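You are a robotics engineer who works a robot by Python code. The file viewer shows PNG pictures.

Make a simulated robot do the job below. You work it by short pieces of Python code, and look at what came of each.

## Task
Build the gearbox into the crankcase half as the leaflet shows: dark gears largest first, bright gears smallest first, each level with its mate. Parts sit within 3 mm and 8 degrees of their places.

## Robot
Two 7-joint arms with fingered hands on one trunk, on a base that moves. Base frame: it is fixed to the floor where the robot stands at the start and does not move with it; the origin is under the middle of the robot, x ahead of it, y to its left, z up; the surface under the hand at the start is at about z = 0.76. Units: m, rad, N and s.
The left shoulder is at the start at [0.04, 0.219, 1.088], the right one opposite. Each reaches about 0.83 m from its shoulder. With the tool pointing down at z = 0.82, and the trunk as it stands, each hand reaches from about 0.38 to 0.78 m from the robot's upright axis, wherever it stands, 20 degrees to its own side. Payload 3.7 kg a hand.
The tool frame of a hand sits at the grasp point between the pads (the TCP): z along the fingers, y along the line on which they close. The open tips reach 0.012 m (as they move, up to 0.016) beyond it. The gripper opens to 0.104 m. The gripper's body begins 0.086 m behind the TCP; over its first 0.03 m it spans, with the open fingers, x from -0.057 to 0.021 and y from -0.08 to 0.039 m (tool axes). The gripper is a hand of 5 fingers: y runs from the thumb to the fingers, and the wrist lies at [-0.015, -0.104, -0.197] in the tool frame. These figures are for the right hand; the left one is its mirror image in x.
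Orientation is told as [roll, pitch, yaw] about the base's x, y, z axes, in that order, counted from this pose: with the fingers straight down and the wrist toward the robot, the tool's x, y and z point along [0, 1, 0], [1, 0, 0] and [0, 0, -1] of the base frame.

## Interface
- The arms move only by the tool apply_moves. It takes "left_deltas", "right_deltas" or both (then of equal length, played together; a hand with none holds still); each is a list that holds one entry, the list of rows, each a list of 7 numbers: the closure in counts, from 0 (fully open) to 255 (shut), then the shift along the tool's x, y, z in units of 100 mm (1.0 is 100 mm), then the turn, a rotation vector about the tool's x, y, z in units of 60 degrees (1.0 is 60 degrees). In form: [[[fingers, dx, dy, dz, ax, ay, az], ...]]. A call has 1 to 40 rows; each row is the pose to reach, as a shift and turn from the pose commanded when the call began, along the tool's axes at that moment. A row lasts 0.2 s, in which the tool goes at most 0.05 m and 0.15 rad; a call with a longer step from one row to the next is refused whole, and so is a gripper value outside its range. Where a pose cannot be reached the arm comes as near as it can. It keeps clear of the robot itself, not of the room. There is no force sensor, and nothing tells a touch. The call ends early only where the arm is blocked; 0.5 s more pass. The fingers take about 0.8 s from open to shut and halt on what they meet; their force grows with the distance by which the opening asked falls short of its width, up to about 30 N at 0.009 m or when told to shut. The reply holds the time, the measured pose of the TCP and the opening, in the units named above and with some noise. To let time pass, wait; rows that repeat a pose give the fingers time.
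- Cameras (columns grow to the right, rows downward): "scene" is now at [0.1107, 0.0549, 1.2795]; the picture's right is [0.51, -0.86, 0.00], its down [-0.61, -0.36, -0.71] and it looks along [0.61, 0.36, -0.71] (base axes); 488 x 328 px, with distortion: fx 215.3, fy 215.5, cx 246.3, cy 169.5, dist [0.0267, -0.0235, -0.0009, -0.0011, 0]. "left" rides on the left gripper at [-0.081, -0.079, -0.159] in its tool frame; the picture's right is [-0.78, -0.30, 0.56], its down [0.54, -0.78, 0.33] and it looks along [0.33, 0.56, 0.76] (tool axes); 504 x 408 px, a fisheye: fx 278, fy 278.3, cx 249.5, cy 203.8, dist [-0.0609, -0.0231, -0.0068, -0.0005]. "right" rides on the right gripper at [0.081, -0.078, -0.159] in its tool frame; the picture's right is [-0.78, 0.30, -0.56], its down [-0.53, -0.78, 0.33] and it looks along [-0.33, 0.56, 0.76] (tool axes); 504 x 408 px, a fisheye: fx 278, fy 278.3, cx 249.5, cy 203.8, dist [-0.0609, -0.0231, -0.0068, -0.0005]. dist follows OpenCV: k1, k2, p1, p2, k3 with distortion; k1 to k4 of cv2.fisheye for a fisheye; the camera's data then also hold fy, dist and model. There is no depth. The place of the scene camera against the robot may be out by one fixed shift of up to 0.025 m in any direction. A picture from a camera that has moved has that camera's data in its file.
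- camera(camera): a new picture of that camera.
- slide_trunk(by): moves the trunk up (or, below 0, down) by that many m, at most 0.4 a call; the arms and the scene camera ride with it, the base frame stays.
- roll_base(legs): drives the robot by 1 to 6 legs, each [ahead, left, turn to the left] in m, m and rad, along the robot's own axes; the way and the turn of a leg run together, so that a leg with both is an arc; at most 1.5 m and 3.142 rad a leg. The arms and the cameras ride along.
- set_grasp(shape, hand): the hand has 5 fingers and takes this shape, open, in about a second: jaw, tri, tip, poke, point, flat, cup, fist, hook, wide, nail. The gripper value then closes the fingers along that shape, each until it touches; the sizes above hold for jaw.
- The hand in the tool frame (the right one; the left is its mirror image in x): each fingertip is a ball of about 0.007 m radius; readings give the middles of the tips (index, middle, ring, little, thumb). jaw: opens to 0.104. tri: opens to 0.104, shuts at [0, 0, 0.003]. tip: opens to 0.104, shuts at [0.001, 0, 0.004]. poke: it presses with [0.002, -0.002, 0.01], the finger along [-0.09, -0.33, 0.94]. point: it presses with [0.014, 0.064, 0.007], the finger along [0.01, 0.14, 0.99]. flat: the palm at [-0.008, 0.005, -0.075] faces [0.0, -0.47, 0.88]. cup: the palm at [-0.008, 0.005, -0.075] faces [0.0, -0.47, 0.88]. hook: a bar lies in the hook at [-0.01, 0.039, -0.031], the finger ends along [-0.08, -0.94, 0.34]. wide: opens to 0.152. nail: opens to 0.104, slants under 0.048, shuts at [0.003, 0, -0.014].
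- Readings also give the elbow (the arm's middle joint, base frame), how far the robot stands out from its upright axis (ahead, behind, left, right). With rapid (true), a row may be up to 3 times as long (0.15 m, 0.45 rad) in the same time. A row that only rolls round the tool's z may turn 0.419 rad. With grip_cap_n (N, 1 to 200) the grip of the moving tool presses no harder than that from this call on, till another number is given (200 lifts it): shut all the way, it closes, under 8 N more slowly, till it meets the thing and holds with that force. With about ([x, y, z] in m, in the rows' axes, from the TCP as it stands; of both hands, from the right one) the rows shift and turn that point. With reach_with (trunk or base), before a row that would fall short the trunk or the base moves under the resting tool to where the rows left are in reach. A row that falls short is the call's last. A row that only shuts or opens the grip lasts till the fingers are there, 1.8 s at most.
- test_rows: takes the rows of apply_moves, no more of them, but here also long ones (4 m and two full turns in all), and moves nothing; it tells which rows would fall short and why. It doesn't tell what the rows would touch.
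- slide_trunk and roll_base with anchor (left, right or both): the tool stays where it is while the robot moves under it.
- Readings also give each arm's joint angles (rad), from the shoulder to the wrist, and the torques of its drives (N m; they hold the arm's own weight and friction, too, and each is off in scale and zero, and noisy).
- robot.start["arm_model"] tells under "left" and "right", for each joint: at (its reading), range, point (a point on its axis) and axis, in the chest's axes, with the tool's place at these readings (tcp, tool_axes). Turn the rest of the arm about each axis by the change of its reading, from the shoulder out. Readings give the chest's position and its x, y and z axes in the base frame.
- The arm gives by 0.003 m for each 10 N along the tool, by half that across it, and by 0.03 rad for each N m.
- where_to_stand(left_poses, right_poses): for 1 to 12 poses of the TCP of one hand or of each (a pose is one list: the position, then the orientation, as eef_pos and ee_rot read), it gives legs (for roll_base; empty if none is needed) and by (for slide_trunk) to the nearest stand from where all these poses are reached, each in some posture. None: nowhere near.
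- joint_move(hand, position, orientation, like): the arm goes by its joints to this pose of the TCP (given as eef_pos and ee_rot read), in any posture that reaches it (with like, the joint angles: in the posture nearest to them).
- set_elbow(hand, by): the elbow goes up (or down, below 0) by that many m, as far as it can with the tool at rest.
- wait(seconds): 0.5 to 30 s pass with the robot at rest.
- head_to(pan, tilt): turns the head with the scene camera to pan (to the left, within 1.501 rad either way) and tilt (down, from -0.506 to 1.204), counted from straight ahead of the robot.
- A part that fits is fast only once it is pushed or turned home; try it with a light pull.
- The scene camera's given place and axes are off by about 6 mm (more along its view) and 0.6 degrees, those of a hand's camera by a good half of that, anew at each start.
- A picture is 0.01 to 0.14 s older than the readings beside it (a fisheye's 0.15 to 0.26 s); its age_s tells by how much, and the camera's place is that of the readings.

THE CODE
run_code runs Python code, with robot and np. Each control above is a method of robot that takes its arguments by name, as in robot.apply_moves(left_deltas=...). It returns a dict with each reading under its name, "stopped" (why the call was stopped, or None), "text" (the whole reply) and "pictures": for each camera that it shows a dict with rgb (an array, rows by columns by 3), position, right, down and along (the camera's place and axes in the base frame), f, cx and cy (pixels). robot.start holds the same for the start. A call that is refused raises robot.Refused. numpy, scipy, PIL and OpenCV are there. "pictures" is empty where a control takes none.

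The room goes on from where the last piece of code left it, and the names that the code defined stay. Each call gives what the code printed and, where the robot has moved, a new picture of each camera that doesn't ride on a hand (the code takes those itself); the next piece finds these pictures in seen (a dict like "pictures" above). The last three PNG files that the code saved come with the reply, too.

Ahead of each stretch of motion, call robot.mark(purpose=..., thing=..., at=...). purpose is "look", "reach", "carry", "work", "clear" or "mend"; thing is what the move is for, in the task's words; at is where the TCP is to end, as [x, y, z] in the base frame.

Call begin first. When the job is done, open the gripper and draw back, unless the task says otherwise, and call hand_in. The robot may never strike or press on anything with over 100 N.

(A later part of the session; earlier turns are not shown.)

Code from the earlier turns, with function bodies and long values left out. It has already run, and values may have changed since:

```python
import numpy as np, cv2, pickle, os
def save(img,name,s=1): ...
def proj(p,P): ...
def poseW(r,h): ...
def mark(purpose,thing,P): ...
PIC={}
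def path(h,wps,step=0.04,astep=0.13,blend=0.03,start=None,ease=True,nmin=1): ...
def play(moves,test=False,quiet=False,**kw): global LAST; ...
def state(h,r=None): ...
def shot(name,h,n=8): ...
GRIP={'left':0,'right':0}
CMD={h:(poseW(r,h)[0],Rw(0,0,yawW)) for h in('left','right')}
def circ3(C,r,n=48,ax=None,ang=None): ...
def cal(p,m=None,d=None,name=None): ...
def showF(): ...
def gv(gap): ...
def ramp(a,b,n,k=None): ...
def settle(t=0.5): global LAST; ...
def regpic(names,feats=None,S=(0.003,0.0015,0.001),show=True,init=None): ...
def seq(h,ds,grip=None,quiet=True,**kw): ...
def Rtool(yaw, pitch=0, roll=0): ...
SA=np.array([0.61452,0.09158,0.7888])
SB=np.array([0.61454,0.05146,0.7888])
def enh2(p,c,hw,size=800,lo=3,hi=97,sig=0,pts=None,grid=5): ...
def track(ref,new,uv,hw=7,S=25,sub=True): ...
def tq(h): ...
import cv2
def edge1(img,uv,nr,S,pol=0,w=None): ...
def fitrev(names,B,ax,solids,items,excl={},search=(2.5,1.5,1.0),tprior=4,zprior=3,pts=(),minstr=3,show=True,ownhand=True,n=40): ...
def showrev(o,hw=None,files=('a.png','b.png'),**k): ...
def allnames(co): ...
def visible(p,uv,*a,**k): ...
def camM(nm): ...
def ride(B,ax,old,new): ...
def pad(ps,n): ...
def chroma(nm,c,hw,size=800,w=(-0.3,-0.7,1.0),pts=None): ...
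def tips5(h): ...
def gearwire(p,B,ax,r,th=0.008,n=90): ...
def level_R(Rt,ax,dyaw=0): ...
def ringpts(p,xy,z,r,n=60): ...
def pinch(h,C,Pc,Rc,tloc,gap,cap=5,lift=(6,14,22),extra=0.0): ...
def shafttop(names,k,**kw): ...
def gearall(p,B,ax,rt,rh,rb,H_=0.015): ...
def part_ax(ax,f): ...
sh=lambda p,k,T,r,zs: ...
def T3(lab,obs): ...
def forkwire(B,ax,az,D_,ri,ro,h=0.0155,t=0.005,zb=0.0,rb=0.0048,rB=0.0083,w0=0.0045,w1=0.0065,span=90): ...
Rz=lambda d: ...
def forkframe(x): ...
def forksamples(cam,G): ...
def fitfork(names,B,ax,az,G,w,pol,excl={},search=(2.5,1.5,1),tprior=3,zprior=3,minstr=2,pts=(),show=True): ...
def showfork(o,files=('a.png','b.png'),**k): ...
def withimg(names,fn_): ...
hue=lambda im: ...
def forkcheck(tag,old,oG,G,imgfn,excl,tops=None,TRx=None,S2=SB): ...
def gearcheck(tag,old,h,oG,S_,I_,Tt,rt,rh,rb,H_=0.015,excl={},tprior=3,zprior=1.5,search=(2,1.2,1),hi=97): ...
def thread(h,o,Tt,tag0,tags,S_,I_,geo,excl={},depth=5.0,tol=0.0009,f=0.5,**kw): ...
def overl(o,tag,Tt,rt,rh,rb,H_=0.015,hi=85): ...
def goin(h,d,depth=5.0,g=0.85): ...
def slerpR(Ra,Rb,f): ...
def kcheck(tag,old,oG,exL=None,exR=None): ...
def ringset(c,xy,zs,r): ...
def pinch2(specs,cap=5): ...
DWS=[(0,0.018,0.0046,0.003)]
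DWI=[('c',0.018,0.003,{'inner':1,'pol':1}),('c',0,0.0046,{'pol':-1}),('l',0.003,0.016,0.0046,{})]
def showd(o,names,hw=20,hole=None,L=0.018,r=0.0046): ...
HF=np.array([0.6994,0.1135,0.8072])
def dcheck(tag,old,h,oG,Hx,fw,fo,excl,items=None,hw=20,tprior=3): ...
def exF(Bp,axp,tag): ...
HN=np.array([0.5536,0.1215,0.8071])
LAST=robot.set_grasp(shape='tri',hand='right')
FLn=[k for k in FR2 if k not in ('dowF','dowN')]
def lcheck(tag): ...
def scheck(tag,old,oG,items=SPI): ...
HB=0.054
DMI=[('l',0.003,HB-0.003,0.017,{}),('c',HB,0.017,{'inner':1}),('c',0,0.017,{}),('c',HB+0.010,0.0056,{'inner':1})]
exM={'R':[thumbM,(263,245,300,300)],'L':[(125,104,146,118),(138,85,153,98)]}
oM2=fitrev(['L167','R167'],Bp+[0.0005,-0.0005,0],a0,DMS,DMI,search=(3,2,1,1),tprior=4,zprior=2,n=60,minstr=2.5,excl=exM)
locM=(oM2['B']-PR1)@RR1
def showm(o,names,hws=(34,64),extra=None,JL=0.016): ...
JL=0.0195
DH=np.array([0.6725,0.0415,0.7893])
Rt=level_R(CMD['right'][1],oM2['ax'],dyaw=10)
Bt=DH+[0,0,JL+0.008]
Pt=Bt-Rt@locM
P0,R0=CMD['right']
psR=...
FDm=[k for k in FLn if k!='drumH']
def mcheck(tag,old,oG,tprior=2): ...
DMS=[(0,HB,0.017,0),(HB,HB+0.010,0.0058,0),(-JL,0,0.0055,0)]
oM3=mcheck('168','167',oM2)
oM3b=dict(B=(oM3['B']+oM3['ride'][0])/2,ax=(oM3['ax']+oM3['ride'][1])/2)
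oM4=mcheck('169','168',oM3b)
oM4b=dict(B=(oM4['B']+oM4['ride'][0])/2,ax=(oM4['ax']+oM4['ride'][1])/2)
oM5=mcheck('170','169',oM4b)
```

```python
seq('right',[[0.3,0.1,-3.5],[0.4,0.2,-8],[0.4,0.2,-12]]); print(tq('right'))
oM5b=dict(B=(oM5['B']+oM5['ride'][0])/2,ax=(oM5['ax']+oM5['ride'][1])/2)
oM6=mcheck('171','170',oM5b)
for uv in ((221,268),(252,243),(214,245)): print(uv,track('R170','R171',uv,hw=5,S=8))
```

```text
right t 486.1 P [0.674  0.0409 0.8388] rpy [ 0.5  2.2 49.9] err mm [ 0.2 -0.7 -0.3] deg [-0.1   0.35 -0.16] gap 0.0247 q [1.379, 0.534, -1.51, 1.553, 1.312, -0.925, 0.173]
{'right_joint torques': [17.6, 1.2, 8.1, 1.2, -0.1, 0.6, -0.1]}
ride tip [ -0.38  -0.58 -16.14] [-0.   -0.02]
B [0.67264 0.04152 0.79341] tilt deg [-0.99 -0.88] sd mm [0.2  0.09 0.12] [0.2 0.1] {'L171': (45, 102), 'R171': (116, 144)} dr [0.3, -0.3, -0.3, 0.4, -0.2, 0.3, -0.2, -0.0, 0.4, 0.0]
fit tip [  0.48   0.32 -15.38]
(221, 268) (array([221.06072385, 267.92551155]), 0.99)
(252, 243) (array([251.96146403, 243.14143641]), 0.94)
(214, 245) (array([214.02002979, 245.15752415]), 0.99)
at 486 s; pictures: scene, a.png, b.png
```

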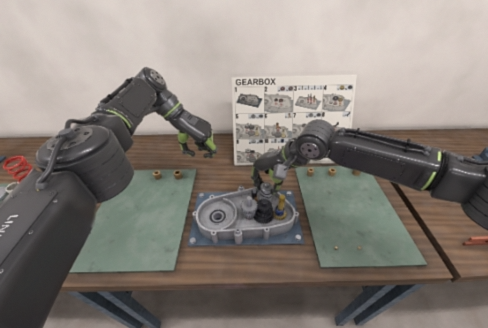

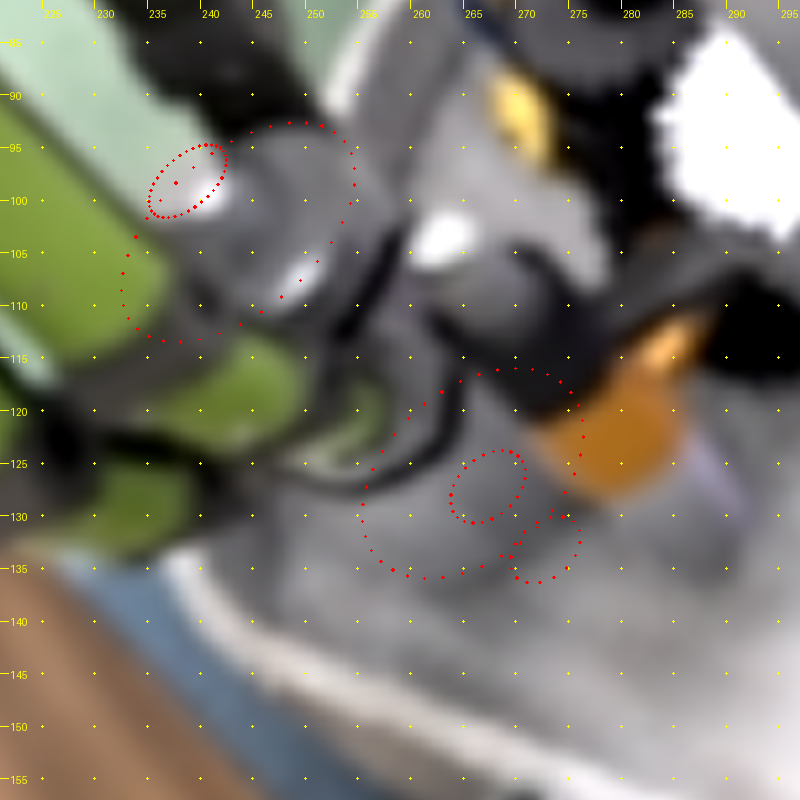

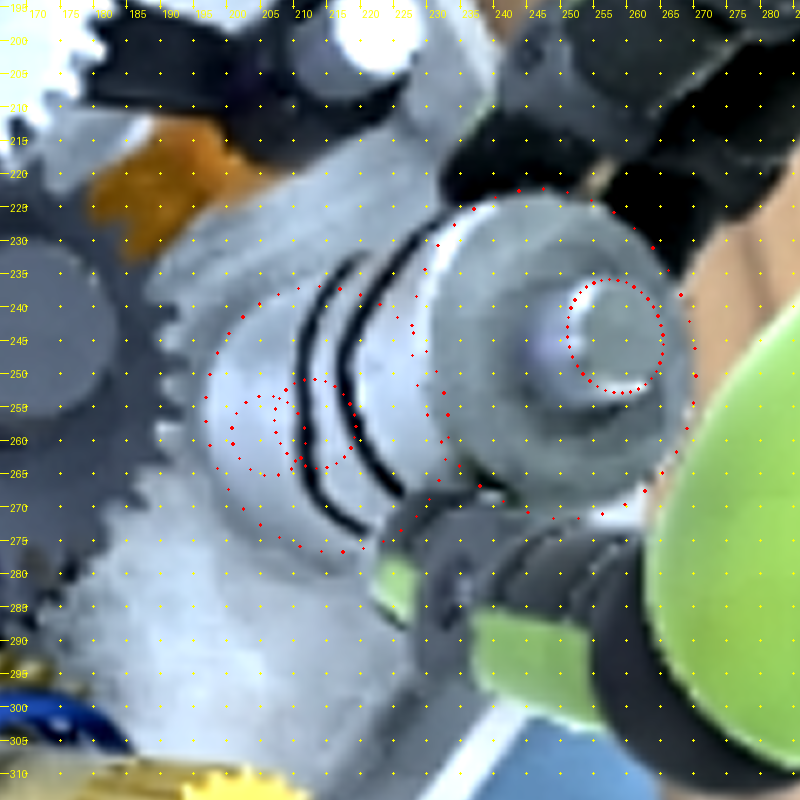

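```python
P,Rt=CMD['right']
play({'right':([(P+[0,0,-0.0028],Rt)],None)},quiet=True); state('right'); print(tq('right'))
shot('R172','right',16)
for uv in ((221,268),(252,243),(214,245)): print(uv,track('R171','R172',uv,hw=5,S=8))
P,Rt=CMD['right']
mark('clear','shift drum',P+[0,0,0.06])
rows=[(P,Rt)]+[(P+np.array([0.0005,-0.0003,d]),Rt) for d in (0.006,0.02,0.04,0.06)]
play({'right':(rows,[gv(0.043)]*5)},quiet=True); settle(); state('right')
shot('L173','left',60); shot('R173','right',60)
regpic(['L173'],feats=FDm); regpic(['R173'],feats=FDm)
oM7=fitrev(['L173','R173'],np.r_[DH[:2],0.7905],[0,0,1],DMS,DMI,search=(2,1.5,1),tprior=2,zprior=2,n=60,minstr=2.5,excl={'L':[(258,100,285,130)]})
showm(oM7,['L173','R173'],hws=(34,50),JL=0)
```

```text
right t 486.7 P [0.6731 0.0407 0.8371] rpy [ 0.5  2.2 49.9] err mm [-0.8 -0.9  0.8] deg [-0.1   0.35 -0.16] gap 0.0247 q [1.374, 0.532, -1.51, 1.552, 1.307, -0.922, 0.175]
{'right_joint torques': [16.7, 1.2, 6.9, 2.0, 0.0, 0.5, -0.0]}
(221, 268) (array([221.055256  , 267.94951794]), 1.0)
(252, 243) (array([252.05251088, 242.91705162]), 0.96)
(214, 245) (array([214.00198156, 245.06277923]), 1.0)
right t 489.2 P [0.6752 0.0385 0.8965] rpy [ 0.4  2.1 50. ] err mm [ 0.9 -2.8  0.2] deg [-0.08  0.18 -0.04] gap 0.0427 q [1.463, 0.539, -1.449, 1.571, 1.388, -1.033, 0.169]
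L173 [0.89 0.7  0.64] [-0.   -0.03  0.01] {'crank': 10.4, 'b1': 1.8, 'b2': 7.4, 'b3': 5.4, 'b4': 10.5, 'b6': 1.9, 'boltFL': 2.0, 'boltNL': 2.0, 'boltFR': 0.9}
R173 [-0.3   0.27 -0.71] [ 0.01 -0.   -0.11] {'crank': 8.7, 'b1': 7.4, 'b2': 6.1, 'b3': 17.8, 'b4': 21.8, 'b5': 7.7, 'boltFL': 0.6, 'boltNL': 1.6, 'boltFR': 0.6, 'boltNR': 2.3}
B [0.67171 0.04142 0.79073] tilt deg [ 0.67 -0.1 ] sd mm [0.23 0.11 0.1 ] [0.23 0.13] {'L173': (98, 149), 'R173': (121, 195)} dr [-0.2, -0.0, 0.1, -0.1, -0.2, 0.2, -0.1, 0.4]
at 489 s; pictures: scene, a.png, b.png
```

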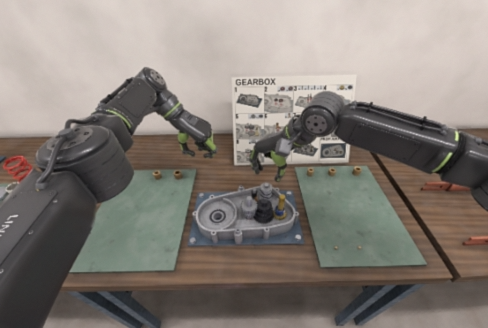

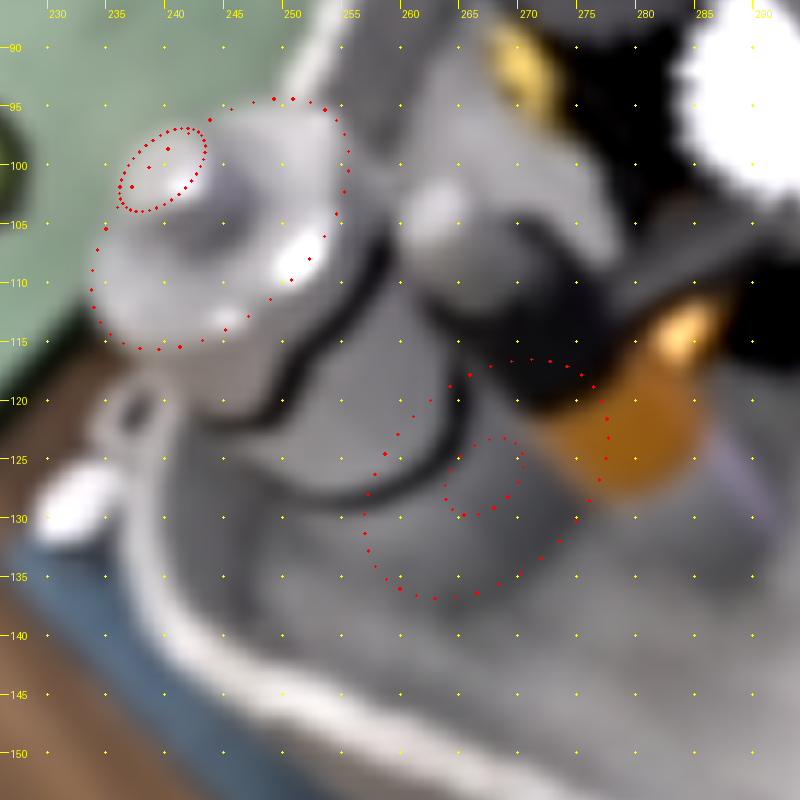

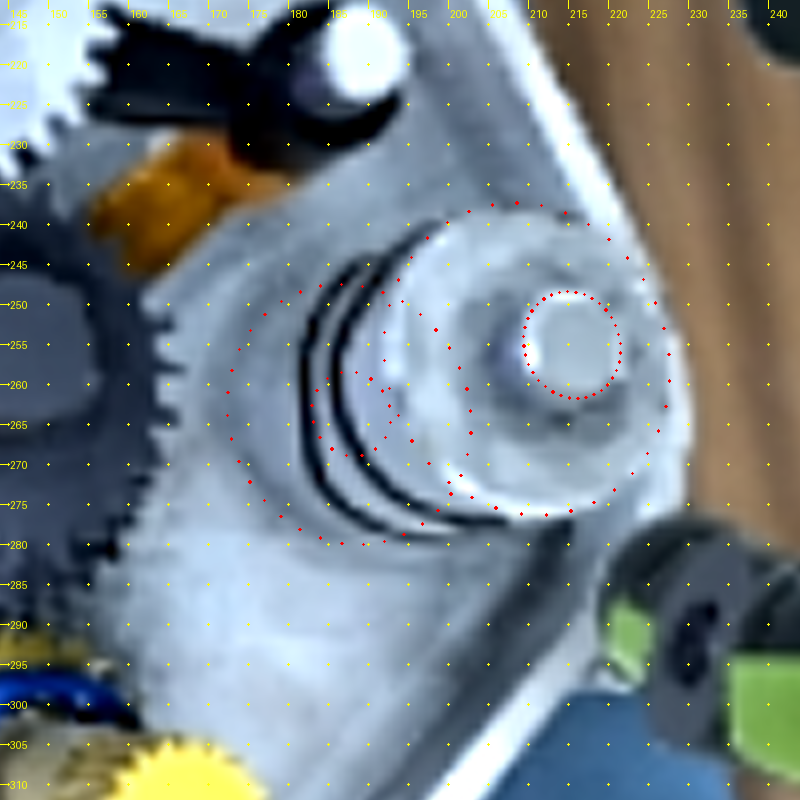

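```python
save(enh2(PIC['L173'],(300,120),88,size=1000,grid=20,lo=1,hi=99),'a.png')
pc=proj(cal('R173'),np.array([0.63,0.06,0.82]))[0]
save(enh2(PIC['R173'],tuple(np.round(pc)),112,size=1000,grid=20,lo=1,hi=99),'b.png')
for k,s0 in (('in',0.056),('out',0.054),('rod',0.054),('kick',0.04)):
    shafttop(['L173','R173'],k,s0=s0,show=False)
ob4=fitrev(['L173','R173'],np.r_[SA[:2],0.8325],[0,0,1],[(0,0.008,0.0205,0.0068),(0,0.036,0.0066,0)],[('c',0.008,0.0068,{'inner':1,'pol':1}),('c',0.008,0.0205,{'inner':1,'pol':-1,'free':1})],search=(1.5,1,1),tprior=2,zprior=2,n=80,minstr=2)
od5=fitrev(['L173','R173'],np.r_[SB[:2],0.8325],[0,0,1],[(0,0.008,0.018,0.0084),(0,0.022,0.008,0)],[('c',0.008,0.0084,{'inner':1,'pol':1}),('c',0.008,0.018,{'inner':1,'free':1})],search=(1.5,1,1),tprior=2,zprior=2,n=80,minstr=1.5)
for lab,H_ in (('far',HF),('near',HN)):
    o=fitrev(['L173','R173'],H_-[0,0,0.0077],[0,0,1],DWS,[DWI[0]],search=(1.5,1,1),tprior=1,zprior=2,n=60,minstr=2,show=False)
    print(lab,np.round((o['B']+o['ax']*0.018-H_)*1e3,1),[len(r) for r in o['R']])
```

```text
in [0.6147 0.0909 0.8689] [ 0.19 -0.63]
out [0.6147 0.0512 0.8545] [ 0.13 -0.22]
rod [0.6589 0.0756 0.8509] [0.37 0.03]
kick [0.6147 0.0064 0.8713] [-0.02  0.04]
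B [0.61477 0.09143 0.83292] tilt deg [-1.35 -0.56] sd mm [0.08 0.09 0.1 ] [0.48 0.53] {'L173': (107, 118), 'R173': (91, 102)} dr [-0.1, 1.2, 0.4, -0.5]
B [0.61475 0.05123 0.83268] tilt deg [0.78 2.45] sd mm [0.16 0.14 0.19] [0.97 0.87] {'L173': (58, 85), 'R173': (64, 91)} dr [-0.4, -0.1, 0.2, -0.2]
far [-0.3 -0.4 10.3] [60, 60]
near [-0.  -0.4 10.1] [60, 60]
at 489 s; pictures: a.png, b.png
```

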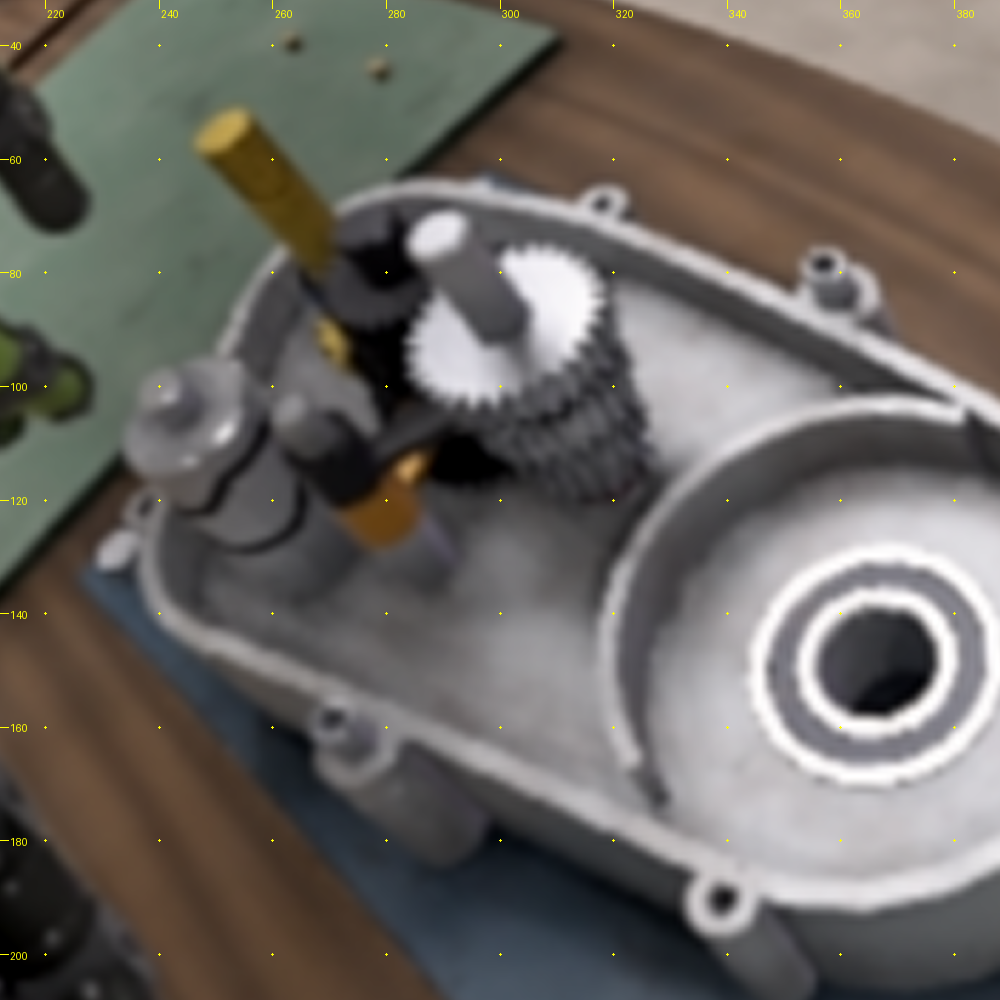

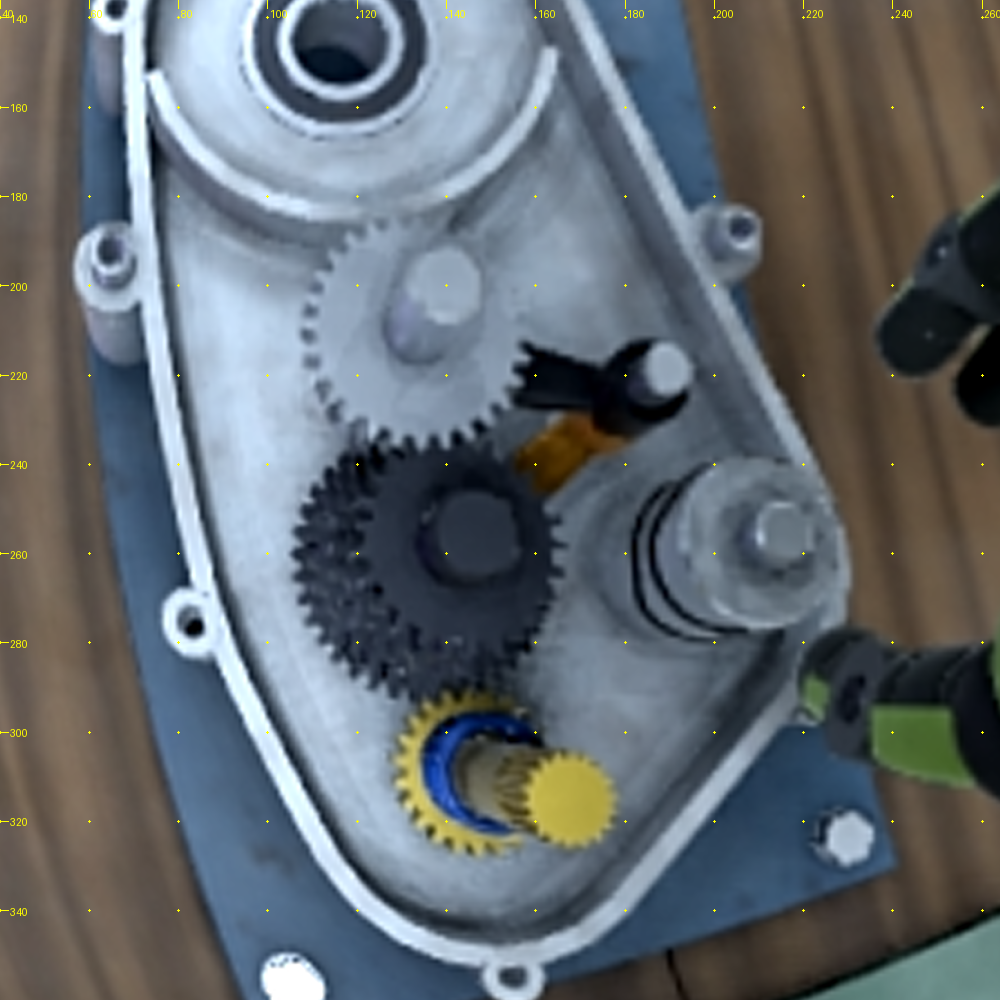

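```python
CMD['left']=poseW(LAST,'left')
P0,R0=CMD['right']; RR_=Rtool(25); PR_=np.array([0.56,-0.22,0.97])
psR=path('right',[(np.array([0.66,-0.01,0.94]),slerpR(R0,RR_,0.2)),(PR_,RR_)])
P0,R0=CMD['left']; RL_=Rtool(-45); PL_=np.array([0.57,0.33,0.97])
psL=path('left',[(np.array([0.70,0.26,0.925]),slerpR(R0,RL_,0.3)),(PL_,RL_)])
n=max(len(psL),len(psR)); psL=pad(psL,n); psR=pad(psR,n)
mv={'left':(psL,ramp(GRIP['left'],0,n,n-2)),'right':(psR,ramp(GRIP['right'],0,n,n-2))}
r=play(mv,test=True)
assert 'every row is in reach' in r['text']
mark('clear','gearbox',PR_)
play(mv,quiet=True); settle(1.0); state('left'); state('right')
f_=np.mean([robot.camera(camera='scene')['pictures']['scene']['rgb'] for i in range(20)],0)
save(cv2.resize(f_[140:280,50:440].astype(np.uint8),None,fx=4,fy=4,interpolation=cv2.INTER_CUBIC),'a.png')
shot('R174','right',30); shot('L174','left',30)
ims=[]
for nm in ('L174','R174'):
    pc=proj(cal(nm),np.array([0.63,0.06,0.82]))[0]; print(pc)
    ims.append(enh2(PIC[nm],tuple(np.maximum(np.round(pc),60)),60,size=750,grid=20,lo=1,hi=99))
save(np.hstack(ims),'b.png')
```

```text
every row is in reach
left fingertips at the last pose, as now bent (base frame): [[0.393, 0.529, 0.983], [0.375, 0.546, 1.017], [0.378, 0.563, 1.025], [0.381, 0.575, 1.031], [0.356, 0.541, 0.984]]
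right fingertips at the last pose, as now bent (base frame): [[0.612, 0.062, 0.966], [0.625, 0.051, 0.966], [0.615, 0.013, 1.026], [0.624, 0.005, 1.032], [0.581, 0.012, 0.967]]
left t 492.9 P [0.5671 0.3319 0.9711] rpy [ -0.1  -0.3 -45.3] err mm [-2.9  1.9  1.1] deg [-0.28 -0.12 -0.25] gap 0.1039 q [1.766, 1.299, -1.576, 2.044, 1.719, -1.058, -0.028]
right t 492.9 P [ 0.5578 -0.2204  0.9703] rpy [ 0.1  0.1 25.1] err mm [-2.2 -0.4  0.3] deg [0.06 0.15 0.1 ] gap 0.1016 q [1.58, 1.419, -1.36, 2.105, 1.52, -1.134, 0.272]
[333.76419601  91.81648769]
[111.30706179  80.01675445]
at 493 s; pictures: scene, a.png, b.png
```

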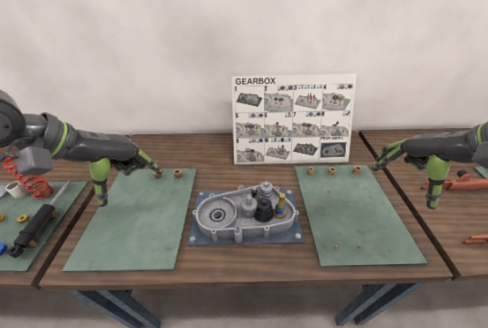

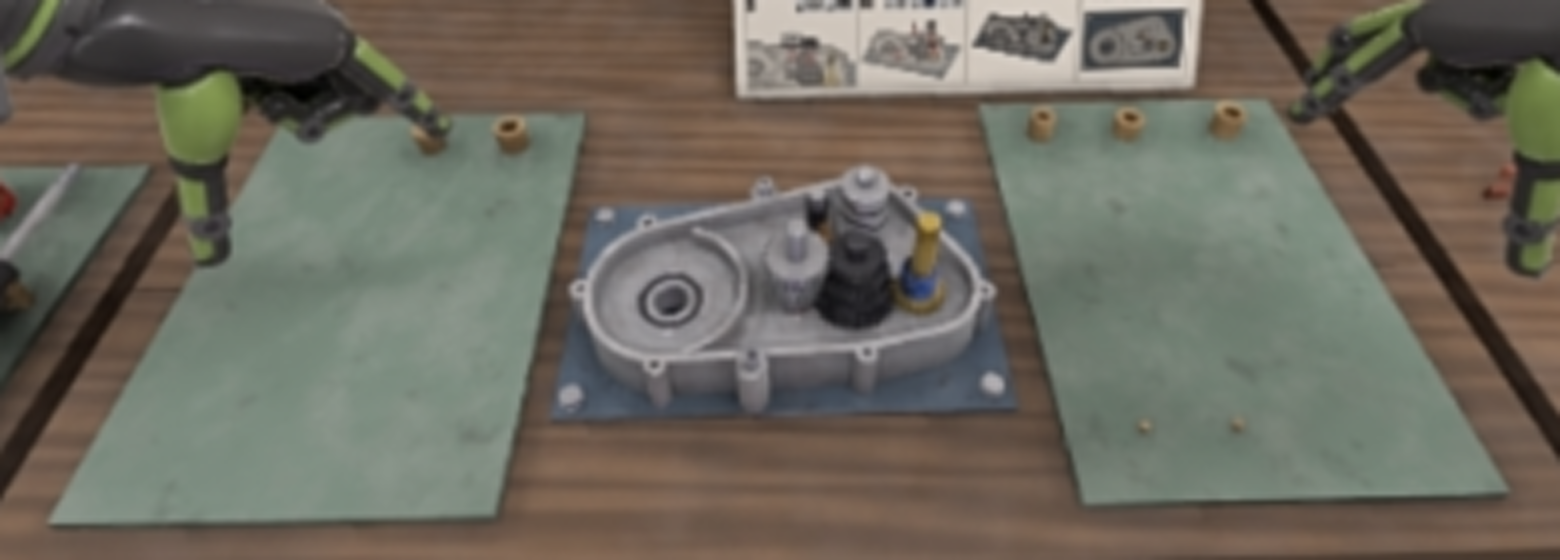

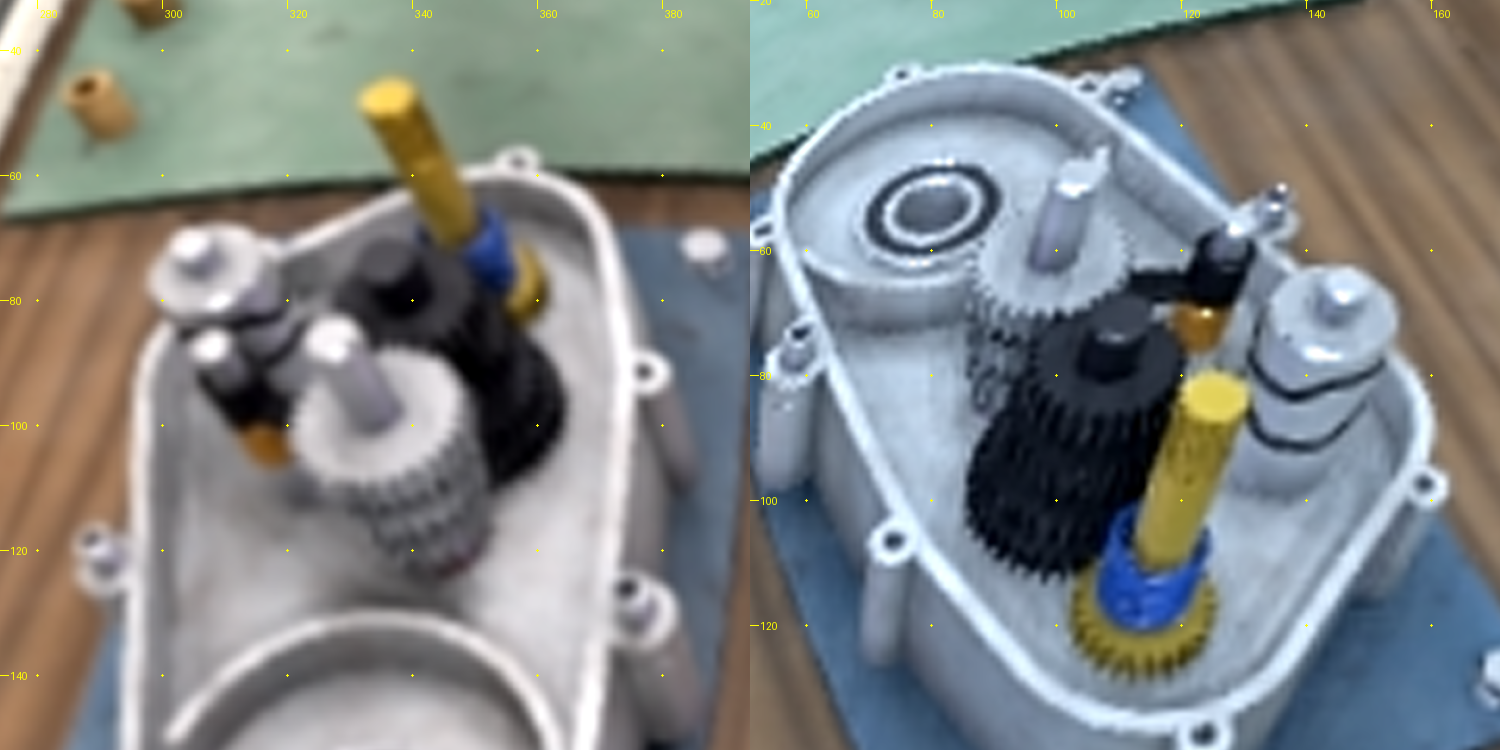

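Request:
hand_in()

```text
Handed in.
```

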